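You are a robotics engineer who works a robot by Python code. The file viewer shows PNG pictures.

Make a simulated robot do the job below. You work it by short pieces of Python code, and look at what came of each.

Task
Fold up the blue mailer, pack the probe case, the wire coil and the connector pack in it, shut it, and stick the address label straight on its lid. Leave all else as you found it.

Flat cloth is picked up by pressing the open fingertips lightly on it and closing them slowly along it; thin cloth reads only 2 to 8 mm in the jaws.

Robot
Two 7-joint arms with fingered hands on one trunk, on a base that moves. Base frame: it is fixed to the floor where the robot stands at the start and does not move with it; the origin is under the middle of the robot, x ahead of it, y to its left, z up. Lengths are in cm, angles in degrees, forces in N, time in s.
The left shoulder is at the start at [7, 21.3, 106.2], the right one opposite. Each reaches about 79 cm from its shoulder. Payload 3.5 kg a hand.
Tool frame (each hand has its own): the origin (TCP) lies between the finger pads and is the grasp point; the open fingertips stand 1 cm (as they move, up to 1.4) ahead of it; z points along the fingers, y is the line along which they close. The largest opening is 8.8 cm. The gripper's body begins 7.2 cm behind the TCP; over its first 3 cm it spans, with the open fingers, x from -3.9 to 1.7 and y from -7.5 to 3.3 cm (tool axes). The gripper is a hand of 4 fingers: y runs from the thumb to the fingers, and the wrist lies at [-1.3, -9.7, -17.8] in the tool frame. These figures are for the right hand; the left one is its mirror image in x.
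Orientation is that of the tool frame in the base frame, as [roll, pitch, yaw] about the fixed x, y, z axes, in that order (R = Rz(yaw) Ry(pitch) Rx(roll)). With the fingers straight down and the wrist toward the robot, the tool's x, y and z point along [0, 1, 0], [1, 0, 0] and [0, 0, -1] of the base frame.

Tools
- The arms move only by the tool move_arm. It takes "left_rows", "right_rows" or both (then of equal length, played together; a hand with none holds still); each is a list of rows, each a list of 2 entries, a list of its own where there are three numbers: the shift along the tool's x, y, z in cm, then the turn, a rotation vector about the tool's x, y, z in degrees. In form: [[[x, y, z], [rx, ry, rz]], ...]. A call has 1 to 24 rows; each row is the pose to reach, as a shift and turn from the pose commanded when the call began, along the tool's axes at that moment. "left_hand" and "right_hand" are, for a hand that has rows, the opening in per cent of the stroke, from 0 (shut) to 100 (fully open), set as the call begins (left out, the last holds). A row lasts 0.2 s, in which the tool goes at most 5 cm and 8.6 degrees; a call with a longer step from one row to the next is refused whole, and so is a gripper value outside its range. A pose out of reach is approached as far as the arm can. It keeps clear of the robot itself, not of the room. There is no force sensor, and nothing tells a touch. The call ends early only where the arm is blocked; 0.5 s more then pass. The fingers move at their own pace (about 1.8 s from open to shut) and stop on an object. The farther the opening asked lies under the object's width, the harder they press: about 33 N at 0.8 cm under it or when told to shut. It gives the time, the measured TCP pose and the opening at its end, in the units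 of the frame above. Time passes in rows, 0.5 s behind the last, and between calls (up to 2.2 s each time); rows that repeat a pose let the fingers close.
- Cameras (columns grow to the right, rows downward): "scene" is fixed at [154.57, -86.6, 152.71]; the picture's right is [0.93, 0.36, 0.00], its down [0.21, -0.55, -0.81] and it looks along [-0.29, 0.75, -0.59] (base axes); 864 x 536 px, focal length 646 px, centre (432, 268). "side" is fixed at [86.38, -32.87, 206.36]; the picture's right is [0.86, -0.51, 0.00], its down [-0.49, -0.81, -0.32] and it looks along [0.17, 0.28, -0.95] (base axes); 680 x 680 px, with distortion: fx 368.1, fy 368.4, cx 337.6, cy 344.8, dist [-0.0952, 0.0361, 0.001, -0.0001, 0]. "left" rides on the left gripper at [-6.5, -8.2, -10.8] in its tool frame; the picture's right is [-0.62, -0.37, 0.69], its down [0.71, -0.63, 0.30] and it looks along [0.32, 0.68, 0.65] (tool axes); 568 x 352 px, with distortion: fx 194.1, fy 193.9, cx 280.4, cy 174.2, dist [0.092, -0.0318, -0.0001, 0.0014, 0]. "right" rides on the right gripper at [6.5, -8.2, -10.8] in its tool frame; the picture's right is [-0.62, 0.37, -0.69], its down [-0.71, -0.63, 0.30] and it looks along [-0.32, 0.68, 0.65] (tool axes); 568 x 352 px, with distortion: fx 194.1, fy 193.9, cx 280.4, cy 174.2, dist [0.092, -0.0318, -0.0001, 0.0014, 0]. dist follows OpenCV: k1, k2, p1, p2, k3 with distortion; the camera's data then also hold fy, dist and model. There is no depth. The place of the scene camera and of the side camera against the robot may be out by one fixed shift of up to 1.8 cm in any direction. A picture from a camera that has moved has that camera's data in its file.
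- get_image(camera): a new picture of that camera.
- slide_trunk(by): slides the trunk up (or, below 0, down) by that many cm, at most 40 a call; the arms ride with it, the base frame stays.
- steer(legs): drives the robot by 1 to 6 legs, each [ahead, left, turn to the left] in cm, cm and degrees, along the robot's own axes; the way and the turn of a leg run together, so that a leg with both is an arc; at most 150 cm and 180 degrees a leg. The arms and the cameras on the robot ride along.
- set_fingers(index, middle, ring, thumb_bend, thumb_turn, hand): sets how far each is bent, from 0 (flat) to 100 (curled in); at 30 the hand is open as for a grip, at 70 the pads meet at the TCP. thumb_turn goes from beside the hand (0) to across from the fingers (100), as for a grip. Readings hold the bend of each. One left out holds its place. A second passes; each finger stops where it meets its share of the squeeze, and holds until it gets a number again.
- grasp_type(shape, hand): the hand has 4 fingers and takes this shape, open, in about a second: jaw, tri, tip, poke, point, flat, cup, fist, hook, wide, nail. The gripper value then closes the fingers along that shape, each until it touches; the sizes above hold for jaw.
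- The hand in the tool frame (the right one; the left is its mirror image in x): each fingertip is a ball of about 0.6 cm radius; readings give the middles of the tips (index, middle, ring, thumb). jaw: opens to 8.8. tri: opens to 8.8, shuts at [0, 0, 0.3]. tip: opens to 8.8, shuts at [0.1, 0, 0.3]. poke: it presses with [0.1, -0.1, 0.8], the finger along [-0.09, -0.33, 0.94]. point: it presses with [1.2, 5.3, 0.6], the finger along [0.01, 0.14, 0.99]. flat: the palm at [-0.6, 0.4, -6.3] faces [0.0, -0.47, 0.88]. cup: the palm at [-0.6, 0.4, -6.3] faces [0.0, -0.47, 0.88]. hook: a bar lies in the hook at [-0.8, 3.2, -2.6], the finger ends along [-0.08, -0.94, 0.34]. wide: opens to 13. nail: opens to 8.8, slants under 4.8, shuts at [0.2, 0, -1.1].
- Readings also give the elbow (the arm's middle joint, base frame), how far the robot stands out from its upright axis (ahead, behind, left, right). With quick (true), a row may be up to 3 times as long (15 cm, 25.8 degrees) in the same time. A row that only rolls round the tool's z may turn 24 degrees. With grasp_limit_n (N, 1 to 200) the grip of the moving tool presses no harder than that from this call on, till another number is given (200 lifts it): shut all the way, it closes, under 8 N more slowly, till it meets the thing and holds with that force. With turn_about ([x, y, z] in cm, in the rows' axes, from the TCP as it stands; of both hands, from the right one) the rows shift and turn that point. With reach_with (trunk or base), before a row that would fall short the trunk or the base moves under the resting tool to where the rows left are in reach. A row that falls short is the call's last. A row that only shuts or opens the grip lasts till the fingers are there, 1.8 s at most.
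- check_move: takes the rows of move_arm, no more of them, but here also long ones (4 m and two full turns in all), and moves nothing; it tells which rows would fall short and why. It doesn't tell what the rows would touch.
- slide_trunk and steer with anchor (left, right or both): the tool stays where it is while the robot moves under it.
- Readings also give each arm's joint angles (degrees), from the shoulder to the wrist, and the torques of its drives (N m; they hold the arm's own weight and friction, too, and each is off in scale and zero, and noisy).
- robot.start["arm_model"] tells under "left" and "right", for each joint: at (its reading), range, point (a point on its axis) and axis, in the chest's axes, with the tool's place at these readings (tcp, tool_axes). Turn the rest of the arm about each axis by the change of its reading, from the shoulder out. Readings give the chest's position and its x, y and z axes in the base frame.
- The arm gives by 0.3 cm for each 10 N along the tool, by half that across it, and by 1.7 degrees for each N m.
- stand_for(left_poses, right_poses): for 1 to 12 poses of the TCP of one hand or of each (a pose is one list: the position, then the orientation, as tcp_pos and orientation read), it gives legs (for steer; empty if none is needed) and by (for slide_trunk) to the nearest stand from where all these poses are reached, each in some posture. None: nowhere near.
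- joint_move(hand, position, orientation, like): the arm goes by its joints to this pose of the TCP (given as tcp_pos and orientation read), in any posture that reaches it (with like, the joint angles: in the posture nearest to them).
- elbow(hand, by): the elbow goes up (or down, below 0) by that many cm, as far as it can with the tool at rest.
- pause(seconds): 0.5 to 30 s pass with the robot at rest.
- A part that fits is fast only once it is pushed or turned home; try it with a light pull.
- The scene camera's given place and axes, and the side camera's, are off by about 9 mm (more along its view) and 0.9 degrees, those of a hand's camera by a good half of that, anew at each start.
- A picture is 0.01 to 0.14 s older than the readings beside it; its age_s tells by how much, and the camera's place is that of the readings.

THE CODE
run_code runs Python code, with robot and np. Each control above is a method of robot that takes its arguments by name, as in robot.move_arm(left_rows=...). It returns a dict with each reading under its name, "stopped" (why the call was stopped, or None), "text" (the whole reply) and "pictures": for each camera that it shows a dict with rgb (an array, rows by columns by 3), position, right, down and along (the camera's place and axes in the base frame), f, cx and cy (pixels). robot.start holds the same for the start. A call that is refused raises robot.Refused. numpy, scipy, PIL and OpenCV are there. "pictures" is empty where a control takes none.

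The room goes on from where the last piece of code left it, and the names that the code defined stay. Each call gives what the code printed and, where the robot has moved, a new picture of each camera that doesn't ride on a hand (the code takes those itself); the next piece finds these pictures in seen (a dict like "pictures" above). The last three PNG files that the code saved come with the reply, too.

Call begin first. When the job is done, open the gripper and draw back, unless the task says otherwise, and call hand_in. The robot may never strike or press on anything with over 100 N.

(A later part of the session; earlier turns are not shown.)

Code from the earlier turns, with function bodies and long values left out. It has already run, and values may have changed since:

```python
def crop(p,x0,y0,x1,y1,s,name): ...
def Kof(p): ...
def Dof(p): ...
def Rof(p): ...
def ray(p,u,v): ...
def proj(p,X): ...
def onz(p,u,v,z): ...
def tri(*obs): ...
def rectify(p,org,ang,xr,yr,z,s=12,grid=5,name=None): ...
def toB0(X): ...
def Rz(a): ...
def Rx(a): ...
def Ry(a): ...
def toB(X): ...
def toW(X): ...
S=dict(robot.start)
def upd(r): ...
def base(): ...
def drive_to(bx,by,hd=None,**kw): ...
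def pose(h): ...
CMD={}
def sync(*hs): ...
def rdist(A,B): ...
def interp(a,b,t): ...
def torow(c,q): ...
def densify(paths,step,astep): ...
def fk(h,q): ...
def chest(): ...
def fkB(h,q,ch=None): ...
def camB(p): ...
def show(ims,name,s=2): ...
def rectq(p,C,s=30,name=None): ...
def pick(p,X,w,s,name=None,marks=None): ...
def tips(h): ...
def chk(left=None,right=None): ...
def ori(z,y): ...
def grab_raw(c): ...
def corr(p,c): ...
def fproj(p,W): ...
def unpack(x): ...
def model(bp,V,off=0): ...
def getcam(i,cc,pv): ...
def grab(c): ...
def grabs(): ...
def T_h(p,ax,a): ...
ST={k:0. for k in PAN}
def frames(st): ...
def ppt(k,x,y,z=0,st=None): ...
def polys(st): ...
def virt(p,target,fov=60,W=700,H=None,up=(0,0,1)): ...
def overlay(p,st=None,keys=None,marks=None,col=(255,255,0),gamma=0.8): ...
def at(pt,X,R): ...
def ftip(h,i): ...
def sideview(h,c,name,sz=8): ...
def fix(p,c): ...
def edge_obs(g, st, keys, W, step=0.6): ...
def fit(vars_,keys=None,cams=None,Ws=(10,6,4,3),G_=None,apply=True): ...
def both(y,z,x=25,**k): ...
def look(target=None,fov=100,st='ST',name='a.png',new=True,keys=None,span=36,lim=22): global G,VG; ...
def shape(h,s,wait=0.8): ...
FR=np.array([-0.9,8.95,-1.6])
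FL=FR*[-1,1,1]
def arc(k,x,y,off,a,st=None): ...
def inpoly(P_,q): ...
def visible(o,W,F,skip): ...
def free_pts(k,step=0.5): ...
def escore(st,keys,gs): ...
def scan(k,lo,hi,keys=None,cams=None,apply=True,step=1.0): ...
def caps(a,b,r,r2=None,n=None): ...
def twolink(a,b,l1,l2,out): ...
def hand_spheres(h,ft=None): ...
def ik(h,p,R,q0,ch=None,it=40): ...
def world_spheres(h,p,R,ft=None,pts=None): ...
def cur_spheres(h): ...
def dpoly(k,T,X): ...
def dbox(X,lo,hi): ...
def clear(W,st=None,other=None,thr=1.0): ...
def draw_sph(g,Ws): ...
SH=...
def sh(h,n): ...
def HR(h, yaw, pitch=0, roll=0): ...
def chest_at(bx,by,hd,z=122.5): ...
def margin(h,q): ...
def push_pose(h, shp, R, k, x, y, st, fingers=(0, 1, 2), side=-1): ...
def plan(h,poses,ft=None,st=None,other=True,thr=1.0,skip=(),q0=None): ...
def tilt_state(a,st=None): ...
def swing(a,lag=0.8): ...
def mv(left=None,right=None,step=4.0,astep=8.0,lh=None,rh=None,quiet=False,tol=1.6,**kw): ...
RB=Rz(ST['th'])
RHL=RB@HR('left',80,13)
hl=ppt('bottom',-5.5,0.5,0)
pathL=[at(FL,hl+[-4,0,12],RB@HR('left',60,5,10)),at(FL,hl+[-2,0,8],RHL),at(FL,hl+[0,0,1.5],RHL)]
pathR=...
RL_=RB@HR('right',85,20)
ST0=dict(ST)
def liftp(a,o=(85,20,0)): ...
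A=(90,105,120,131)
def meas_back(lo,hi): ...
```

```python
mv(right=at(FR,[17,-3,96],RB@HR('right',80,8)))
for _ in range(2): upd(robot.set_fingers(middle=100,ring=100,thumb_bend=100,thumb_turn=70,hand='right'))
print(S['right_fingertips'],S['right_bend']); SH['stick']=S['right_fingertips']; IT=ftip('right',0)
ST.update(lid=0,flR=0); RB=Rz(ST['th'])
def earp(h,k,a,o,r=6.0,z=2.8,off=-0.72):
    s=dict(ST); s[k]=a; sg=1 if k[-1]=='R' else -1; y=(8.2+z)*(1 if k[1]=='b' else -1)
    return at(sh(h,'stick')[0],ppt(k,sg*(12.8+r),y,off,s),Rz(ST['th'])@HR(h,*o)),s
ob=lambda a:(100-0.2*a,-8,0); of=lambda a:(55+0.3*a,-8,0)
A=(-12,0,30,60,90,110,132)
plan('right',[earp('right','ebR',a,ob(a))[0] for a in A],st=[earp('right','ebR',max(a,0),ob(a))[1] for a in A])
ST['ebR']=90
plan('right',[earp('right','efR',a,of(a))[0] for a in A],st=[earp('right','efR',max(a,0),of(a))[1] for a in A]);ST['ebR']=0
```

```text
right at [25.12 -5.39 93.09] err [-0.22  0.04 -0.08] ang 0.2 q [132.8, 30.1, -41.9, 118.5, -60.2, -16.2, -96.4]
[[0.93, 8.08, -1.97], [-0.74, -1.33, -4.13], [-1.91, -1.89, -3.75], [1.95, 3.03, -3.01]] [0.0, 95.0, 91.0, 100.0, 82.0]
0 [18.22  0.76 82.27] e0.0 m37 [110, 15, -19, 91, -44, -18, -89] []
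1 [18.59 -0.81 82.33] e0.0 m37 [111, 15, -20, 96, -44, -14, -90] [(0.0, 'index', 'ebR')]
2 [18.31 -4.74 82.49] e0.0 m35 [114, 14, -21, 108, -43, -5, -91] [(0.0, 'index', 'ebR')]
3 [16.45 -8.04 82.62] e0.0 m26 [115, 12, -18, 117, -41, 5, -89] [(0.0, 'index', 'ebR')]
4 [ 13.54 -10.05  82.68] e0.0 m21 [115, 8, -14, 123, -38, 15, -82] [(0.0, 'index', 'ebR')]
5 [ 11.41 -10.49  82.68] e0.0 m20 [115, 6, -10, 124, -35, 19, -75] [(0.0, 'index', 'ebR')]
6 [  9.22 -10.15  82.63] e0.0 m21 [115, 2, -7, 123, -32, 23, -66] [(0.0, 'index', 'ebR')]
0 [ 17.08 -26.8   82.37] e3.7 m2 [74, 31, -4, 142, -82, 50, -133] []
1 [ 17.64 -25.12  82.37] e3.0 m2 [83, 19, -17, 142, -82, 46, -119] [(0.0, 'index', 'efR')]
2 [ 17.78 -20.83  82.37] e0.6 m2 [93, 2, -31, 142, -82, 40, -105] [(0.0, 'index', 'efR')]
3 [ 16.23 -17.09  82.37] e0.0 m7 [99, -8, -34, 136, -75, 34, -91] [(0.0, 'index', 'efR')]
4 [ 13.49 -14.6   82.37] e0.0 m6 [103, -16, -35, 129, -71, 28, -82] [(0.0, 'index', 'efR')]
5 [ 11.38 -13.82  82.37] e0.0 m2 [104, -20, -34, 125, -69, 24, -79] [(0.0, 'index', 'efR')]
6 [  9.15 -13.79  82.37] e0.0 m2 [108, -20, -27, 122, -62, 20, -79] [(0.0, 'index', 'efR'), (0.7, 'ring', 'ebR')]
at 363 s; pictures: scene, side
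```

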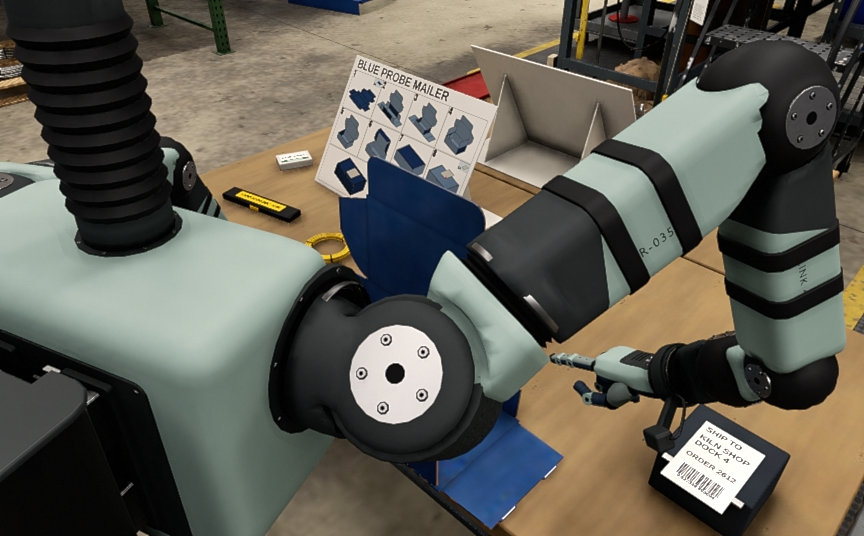

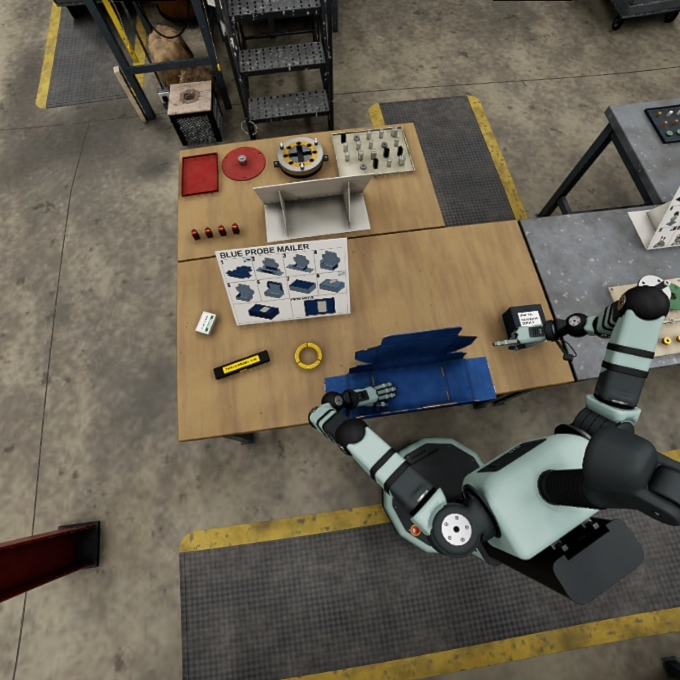

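```python
p,R=earp('right','ebR',-14,ob(-14))[0]
mv(right=[(p+[4,0,7],R),(p+[2,0,0],R),(p,R)],step=3)
mv(right=[earp('right','ebR',a,ob(a))[0] for a in range(-8,61,6)])
ST['ebR']=55; look([8,-8,85],name='b.png')
mv(right=[earp('right','ebR',a,ob(a))[0] for a in list(range(64,129,6))+[129,129]])
ST['ebR']=125; G=grabs(); scan('back',75,100,keys=['tuck','flL','flR']); scan('ebR',100,145); look([8,-8,85],new=False,name='c.png')
mv(right=[earp('right','ebR',a,ob(a))[0] for a in range(122,50,-10)])
G=grabs(); fit(['x','y','th'],keys=['siL','siR']); scan('back',75,100,keys=['tuck','flL','flR']); scan('ebR',60,115); look([8,-8,85],new=False)
```

```text
right at [17.98  1.01 82.11] err [-0.16 -0.   -0.15] ang 0.1 q [108.8, 13.1, -21.3, 90.2, -47.5, -17.2, -87.2]
right at [16.39 -7.91 82.59] err [-0.22 -0.05 -0.03] ang 0.7 q [114.6, 10.0, -20.0, 117.4, -43.3, 5.8, -88.0]
right at [  9.42 -10.21  82.61] err [-0.08  0.04 -0.03] ang 0.1 q [115.4, 1.7, -8.1, 123.3, -33.7, 22.9, -67.3]
scan back [(86.0, 192), (100.0, 35), (75.0, 14)] med 26
scan ebR [(134.0, 23), (132.0, 23), (102.0, 6)] med 13
right at [16.89 -7.22 82.68] err [-0.18 -0.01  0.01] ang 0.3 q [114.5, 10.7, -20.7, 115.8, -43.5, 3.7, -88.9]
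fit {'x': -8.39, 'y': -11.91, 'th': -0.57} rms 0.40 {'siL': 37, 'siR': 78}
scan back [(84.0, 216), (98.0, 26)] med 25
scan ebR [(87.0, 37), (84.0, 34), (103.0, 18)] med 15
at 374 s; pictures: scene, side, b.png, c.png, a.png
```

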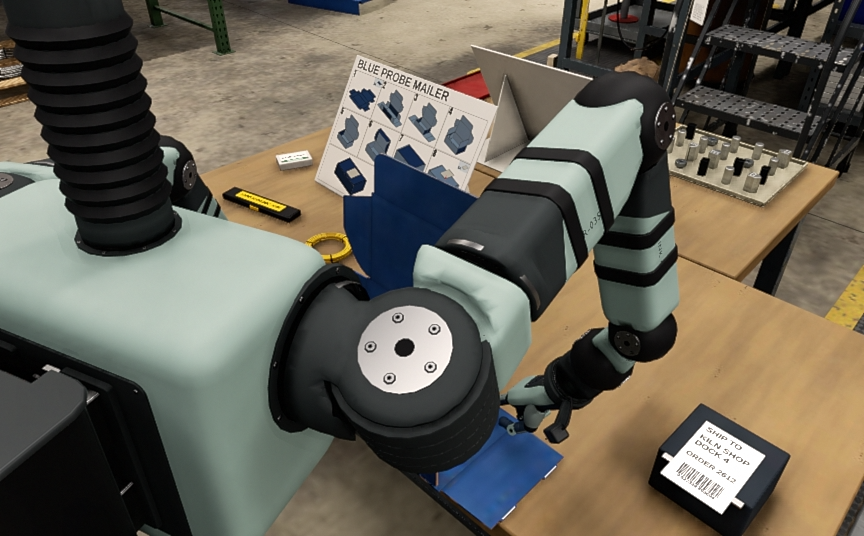

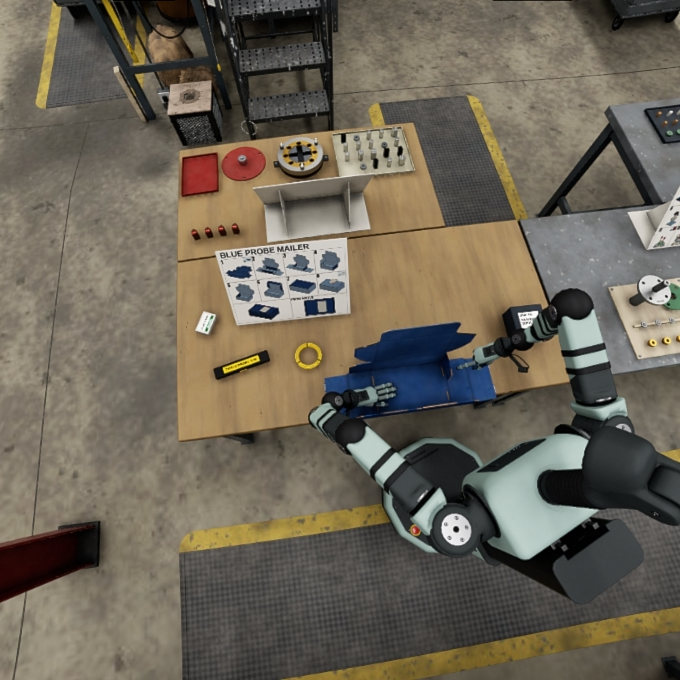

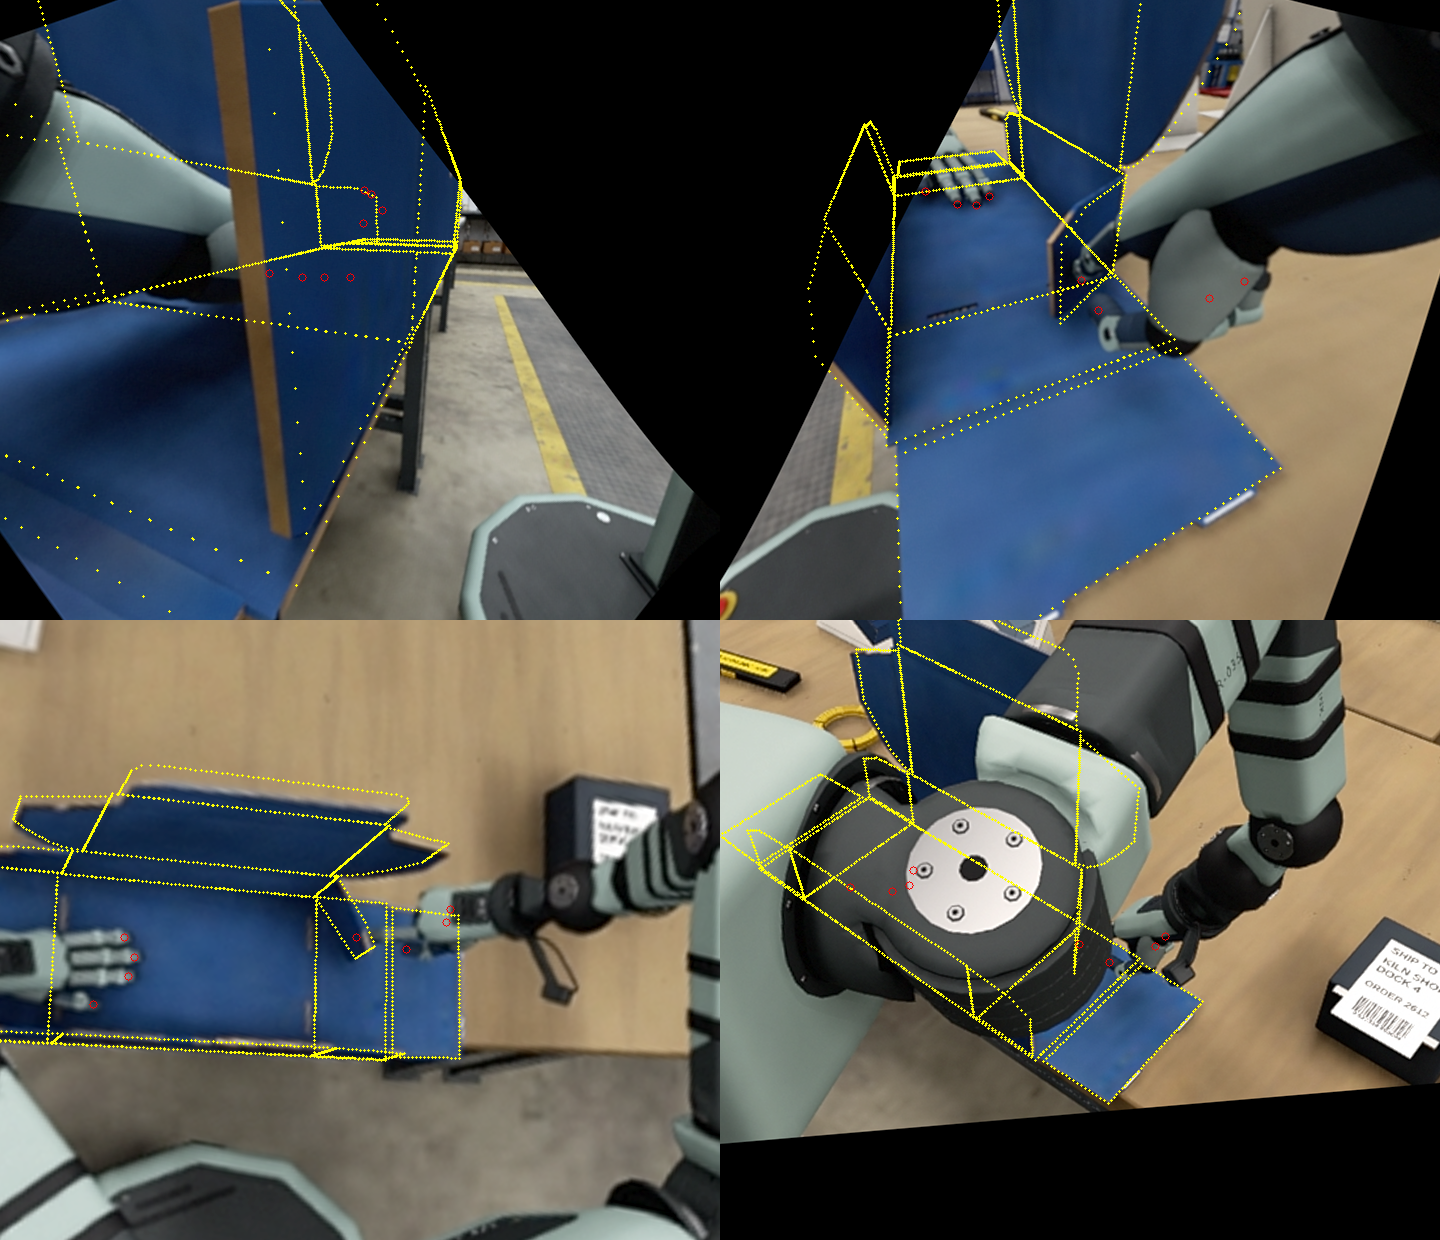

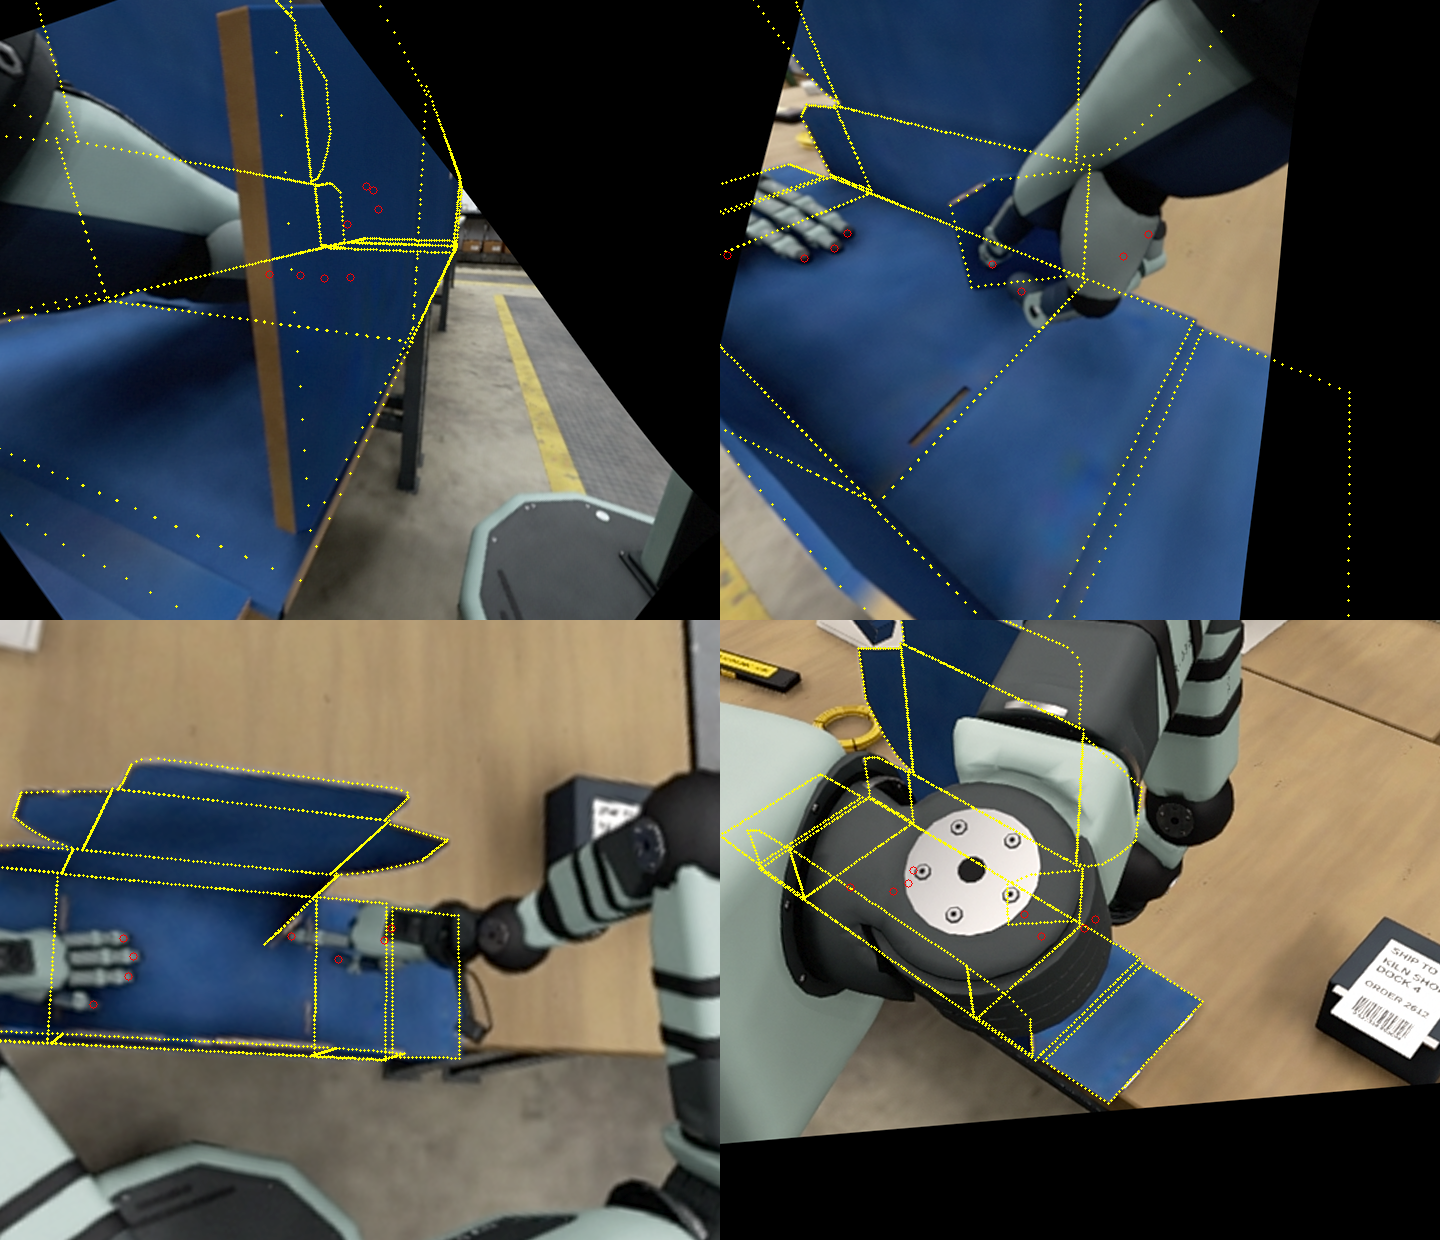

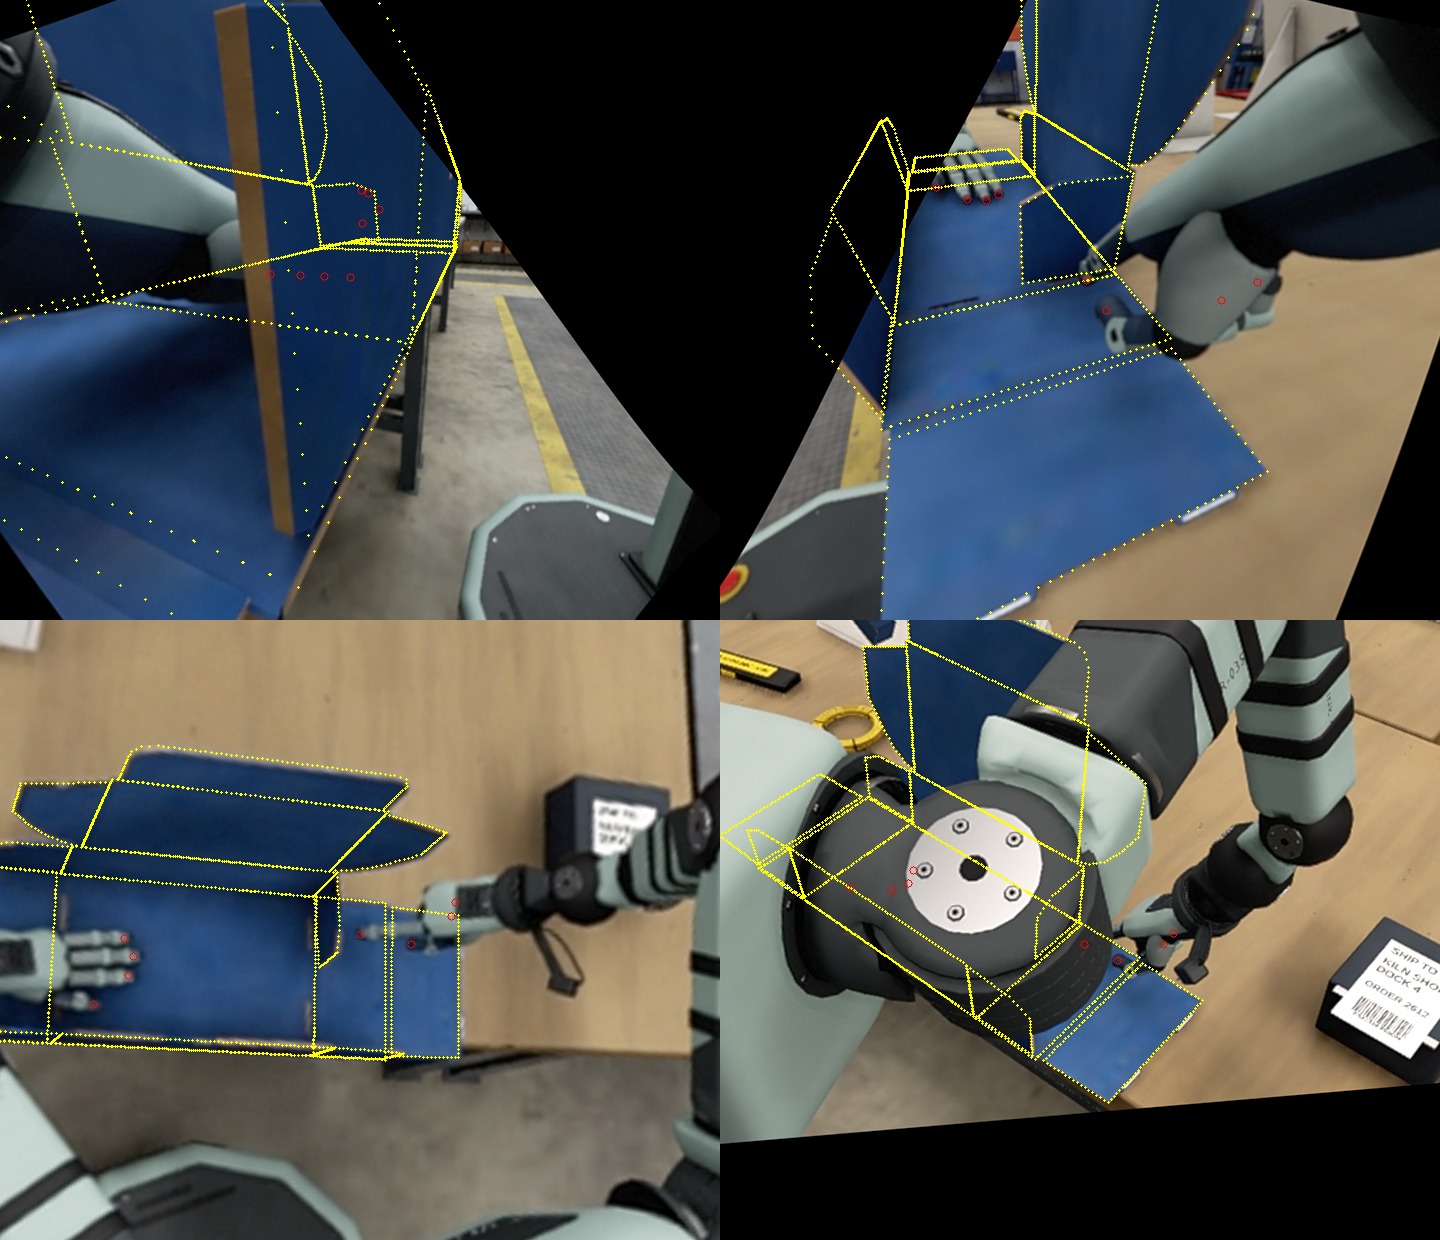

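```python
ST['back']=86
mv(right=[earp('right','ebR',a,ob(a))[0] for a in list(range(70,134,8))+[134,134,134]+list(range(124,50,-10))])
G=grabs(); scan('back',75,100,keys=['tuck','flL','flR']); scan('ebR',60,115)
mv(right=(CMD['right'][0]+[6,0,10],None),left=at(FL,hl+[-3,0,3],RHL),step=3)
mv(left=at(FL,hl+[-8,-2,14],RB@HR('left',65,5)))
print(clear(cur_spheres('left'),thr=4),clear(cur_spheres('right'),thr=4))
```

```text
right at [16.69 -7.38 82.67] err [-0.16 -0.01 -0.01] ang 0.3 q [114.7, 10.6, -20.3, 116.1, -43.2, 3.9, -88.7]
scan back [(83.0, 225), (97.0, 27)] med 25
scan ebR [(93.0, 35), (87.0, 35), (100.0, 22)] med 12
left at [-25.08 -13.2   79.99] err [-0.15  0.38  0.16] ang 0.4 q [88.5, 17.5, -7.9, 60.0, -68.6, -33.5, -81.5]
right at [22.67 -7.4  92.62] err [-0.18 -0.03 -0.06] ang 0.4 q [134.5, 12.7, -36.0, 126.1, -47.1, -11.3, -95.0]
left at [-29.44 -17.72  91.99] err [ 0.02  0.01 -0.04] ang 0.2 q [119.8, 11.5, -30.1, 99.1, -67.4, -22.2, -85.9]
[] []
at 381 s; pictures: scene, side
```

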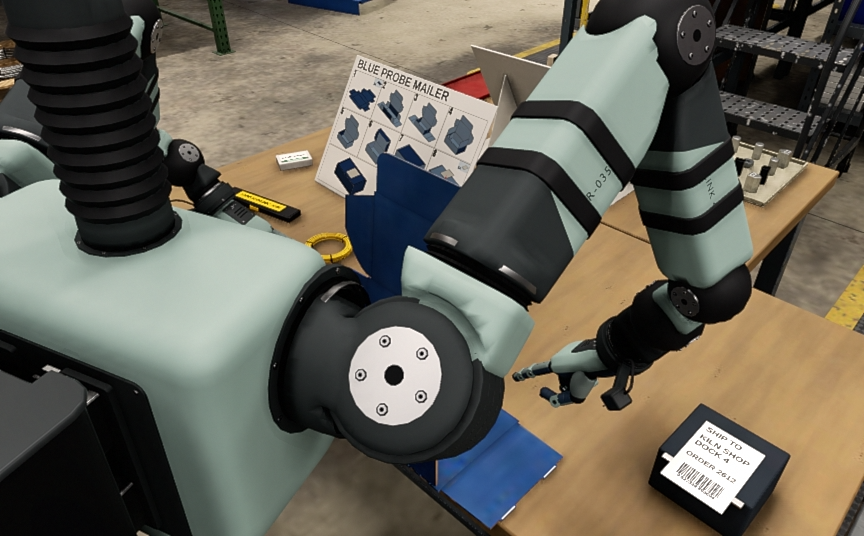

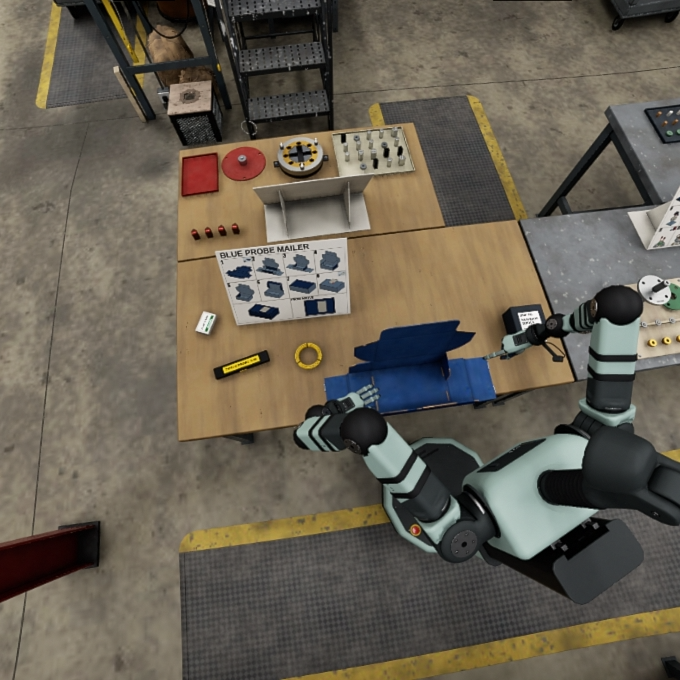

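```python
ST['ebR']=90
drive_to(-8,-65,90); upd(robot.pause(seconds=1)); sync(); print(chest()[0])
G=grabs(); fit(['x','y','th'],keys=['siL','siR']); scan('back',75,100,keys=['tuck','flL','flR']); scan('ebR',70,110); scan('front',75,105,keys=['front','efR','efL']); look(new=False,target=[-8,-10,88])
RB=Rz(ST['th']); A=(-14,0,30,60,90,110,134)
plan('right',[earp('right','efR',a,of(a))[0] for a in A],st=[earp('right','efR',max(a,0),of(a))[1] for a in A])
hl=ppt('bottom',-5,1,0); RHL=RB@HR('left',80,8)
plan('left',[at(FL,hl+[-2,0,9],RHL),at(FL,hl,RHL)]);
```

```text
base [ -7.66 -65.29  90.36]
[ -7.91 -60.53 121.24]
fit {'x': -8.41, 'y': -11.93, 'th': -0.7} rms 0.76 {'siL': 77, 'siR': 102}
scan back [(83.0, 271), (97.0, 28)] med 37
scan ebR [(90.0, 53), (95.0, 48)] med 18
scan front [(88.0, 332), (77.0, 192)] med 205
0 [ 16.86 -27.2   82.3 ] e0.0 m18 [114, 17, -22, 125, -44, 18, -85] []
1 [ 17.55 -25.25  82.35] e0.0 m23 [114, 16, -22, 120, -43, 12, -84] [(0.1, 'index', 'efR')]
2 [ 17.69 -20.97  82.45] e0.0 m34 [114, 14, -21, 109, -43, 1, -83] [(0.1, 'index', 'efR')]
3 [ 16.14 -17.23  82.54] e0.0 m33 [112, 11, -18, 99, -43, -8, -81] [(0.1, 'index', 'efR')]
4 [ 13.41 -14.73  82.58] e0.0 m30 [110, 7, -16, 91, -43, -14, -81] [(0.0, 'index', 'efR')]
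5 [ 11.3  -13.95  82.58] e0.0 m27 [109, 5, -14, 88, -43, -17, -82] [(-0.0, 'index', 'efR')]
6 [  8.88 -13.95  82.54] e0.0 m24 [108, 1, -13, 85, -44, -20, -84] [(-0.0, 'index', 'efR'), (0.7, 'ring', 'ebR')]
0 [-23.77 -13.16  86.57] e0.0 m23 [109, 8, -16, 87, -61, -12, -75] []
1 [-21.77 -13.16  77.57] e0.0 m27 [93, 8, -11, 73, -57, -9, -74] [(-0.7, 'middle', 'bottom'), (-0.4, 'ring', 'bottom'), (-0.3, 'index', 'bottom'), (-0.3, 'middle', 'table'), (0.0, 'ring', 'table')]
at 385 s; pictures: scene, side, a.png
```

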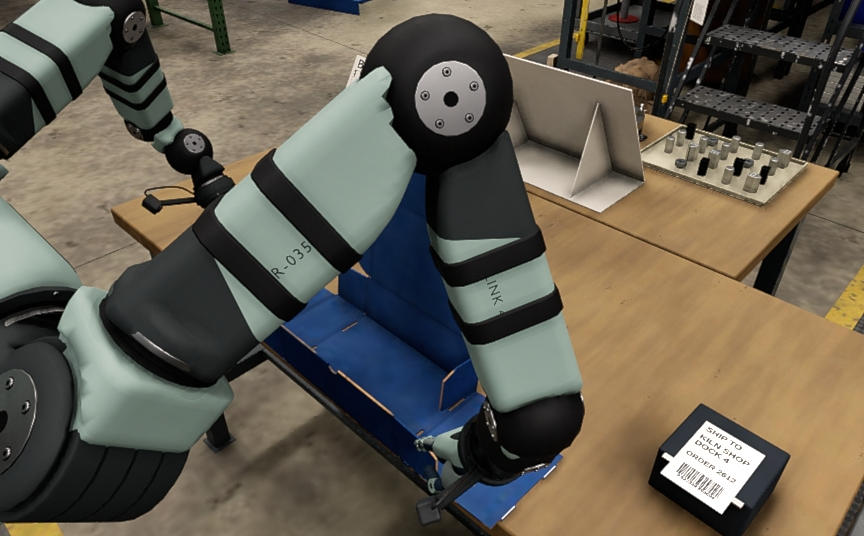

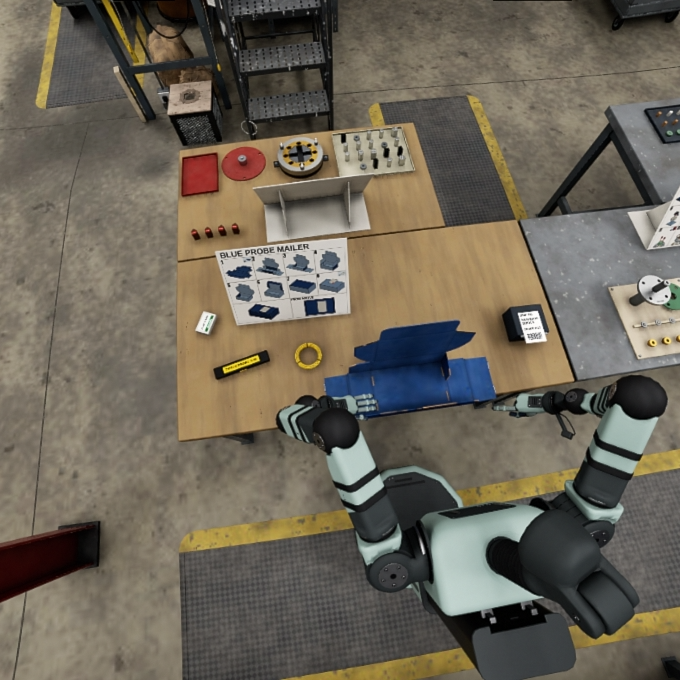

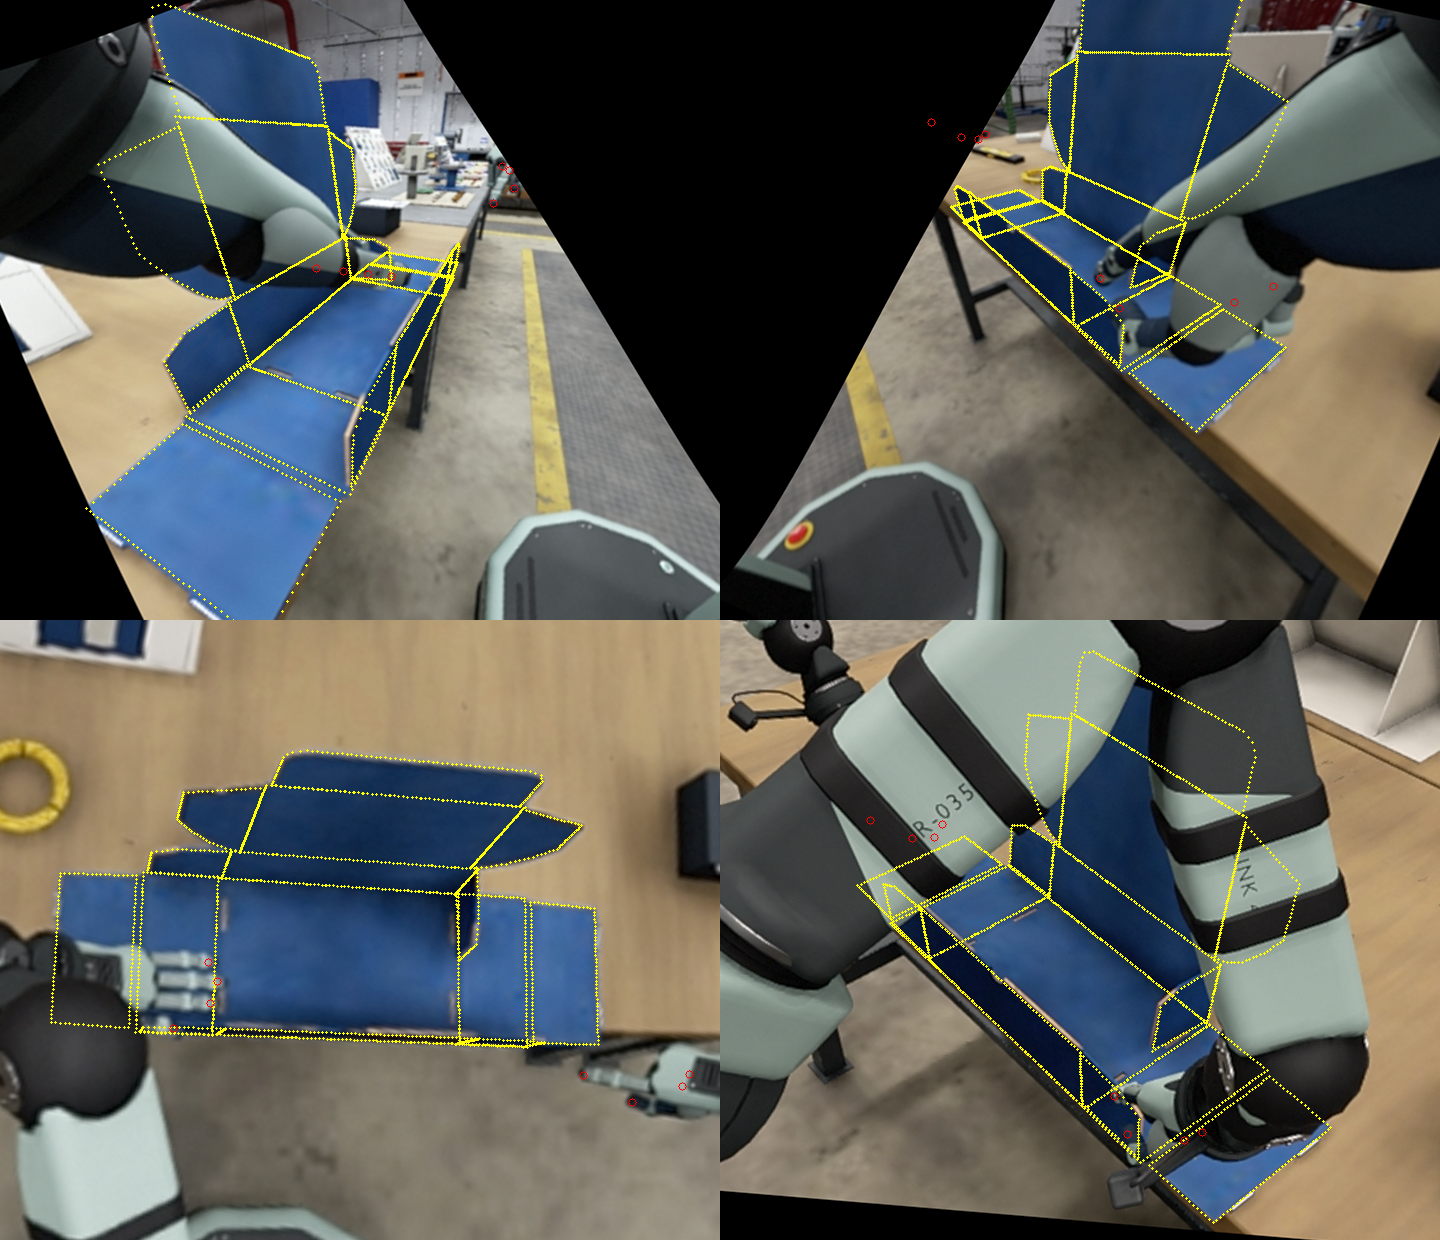

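```python
ST['ebR']=91
mv(left=[at(FL,hl+[-2,0,9],RHL),at(FL,hl+[0,0,1.5],RHL)],quiet=True); mv(left=at(FL,hl+[0,0,-0.7],RHL),step=.8)
E=lambda a:earp('right','efR',a,of(a),z=2.4)[0]
p,R=E(-16)
mv(right=[(p+[2,-1,7],R),(p,R)],step=3)
mv(right=[E(a) for a in list(range(-8,130,6))+[133,133,133]])
ST['efR']=132; G=grabs(); scan('efR',105,150); look([6,-15,84],new=False,name='b.png')
mv(right=[E(a) for a in range(124,50,-10)])
G=grabs(); fit(['x','y','th'],keys=['siL','siR']); scan('front',75,105,keys=['front','efL']); scan('efR',60,115); scan('ebR',70,110); look([6,-15,84],new=False)
```

```text
left at [-21.67 -13.16  77.24] err [ 0.11 -0.    0.37] ang 1.3 q [91.5, 8.4, -10.5, 71.8, -58.0, -9.1, -74.7]
right at [ 16.78 -27.27  81.84] err [ 0.05  0.18 -0.05] ang 0.1 q [112.9, 17.4, -21.3, 124.9, -44.1, 18.8, -85.0]
right at [  9.05 -13.82  82.21] err [0.08 0.1  0.07] ang 0.4 q [107.1, 0.4, -14.9, 84.4, -46.2, -19.5, -82.2]
scan efR [(131.0, 36), (136.0, 30), (106.0, 4)] med 11
right at [ 16.63 -17.6   82.11] err [ 0.07  0.28 -0.02] ang 0.2 q [111.5, 11.1, -19.6, 100.0, -44.2, -5.8, -80.8]
fit {'x': -8.37, 'y': -11.86, 'th': -0.55} rms 0.51 {'siR': 66, 'siL': 19}
scan front [(90.0, 119), (85.0, 107), (105.0, 27)] med 61
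scan efR [(93.0, 51), (87.0, 35), (60.0, 2)] med 14
scan ebR [(91.0, 59), (96.0, 52), (73.0, 7)] med 17
at 399 s; pictures: scene, side, b.png, a.png
```

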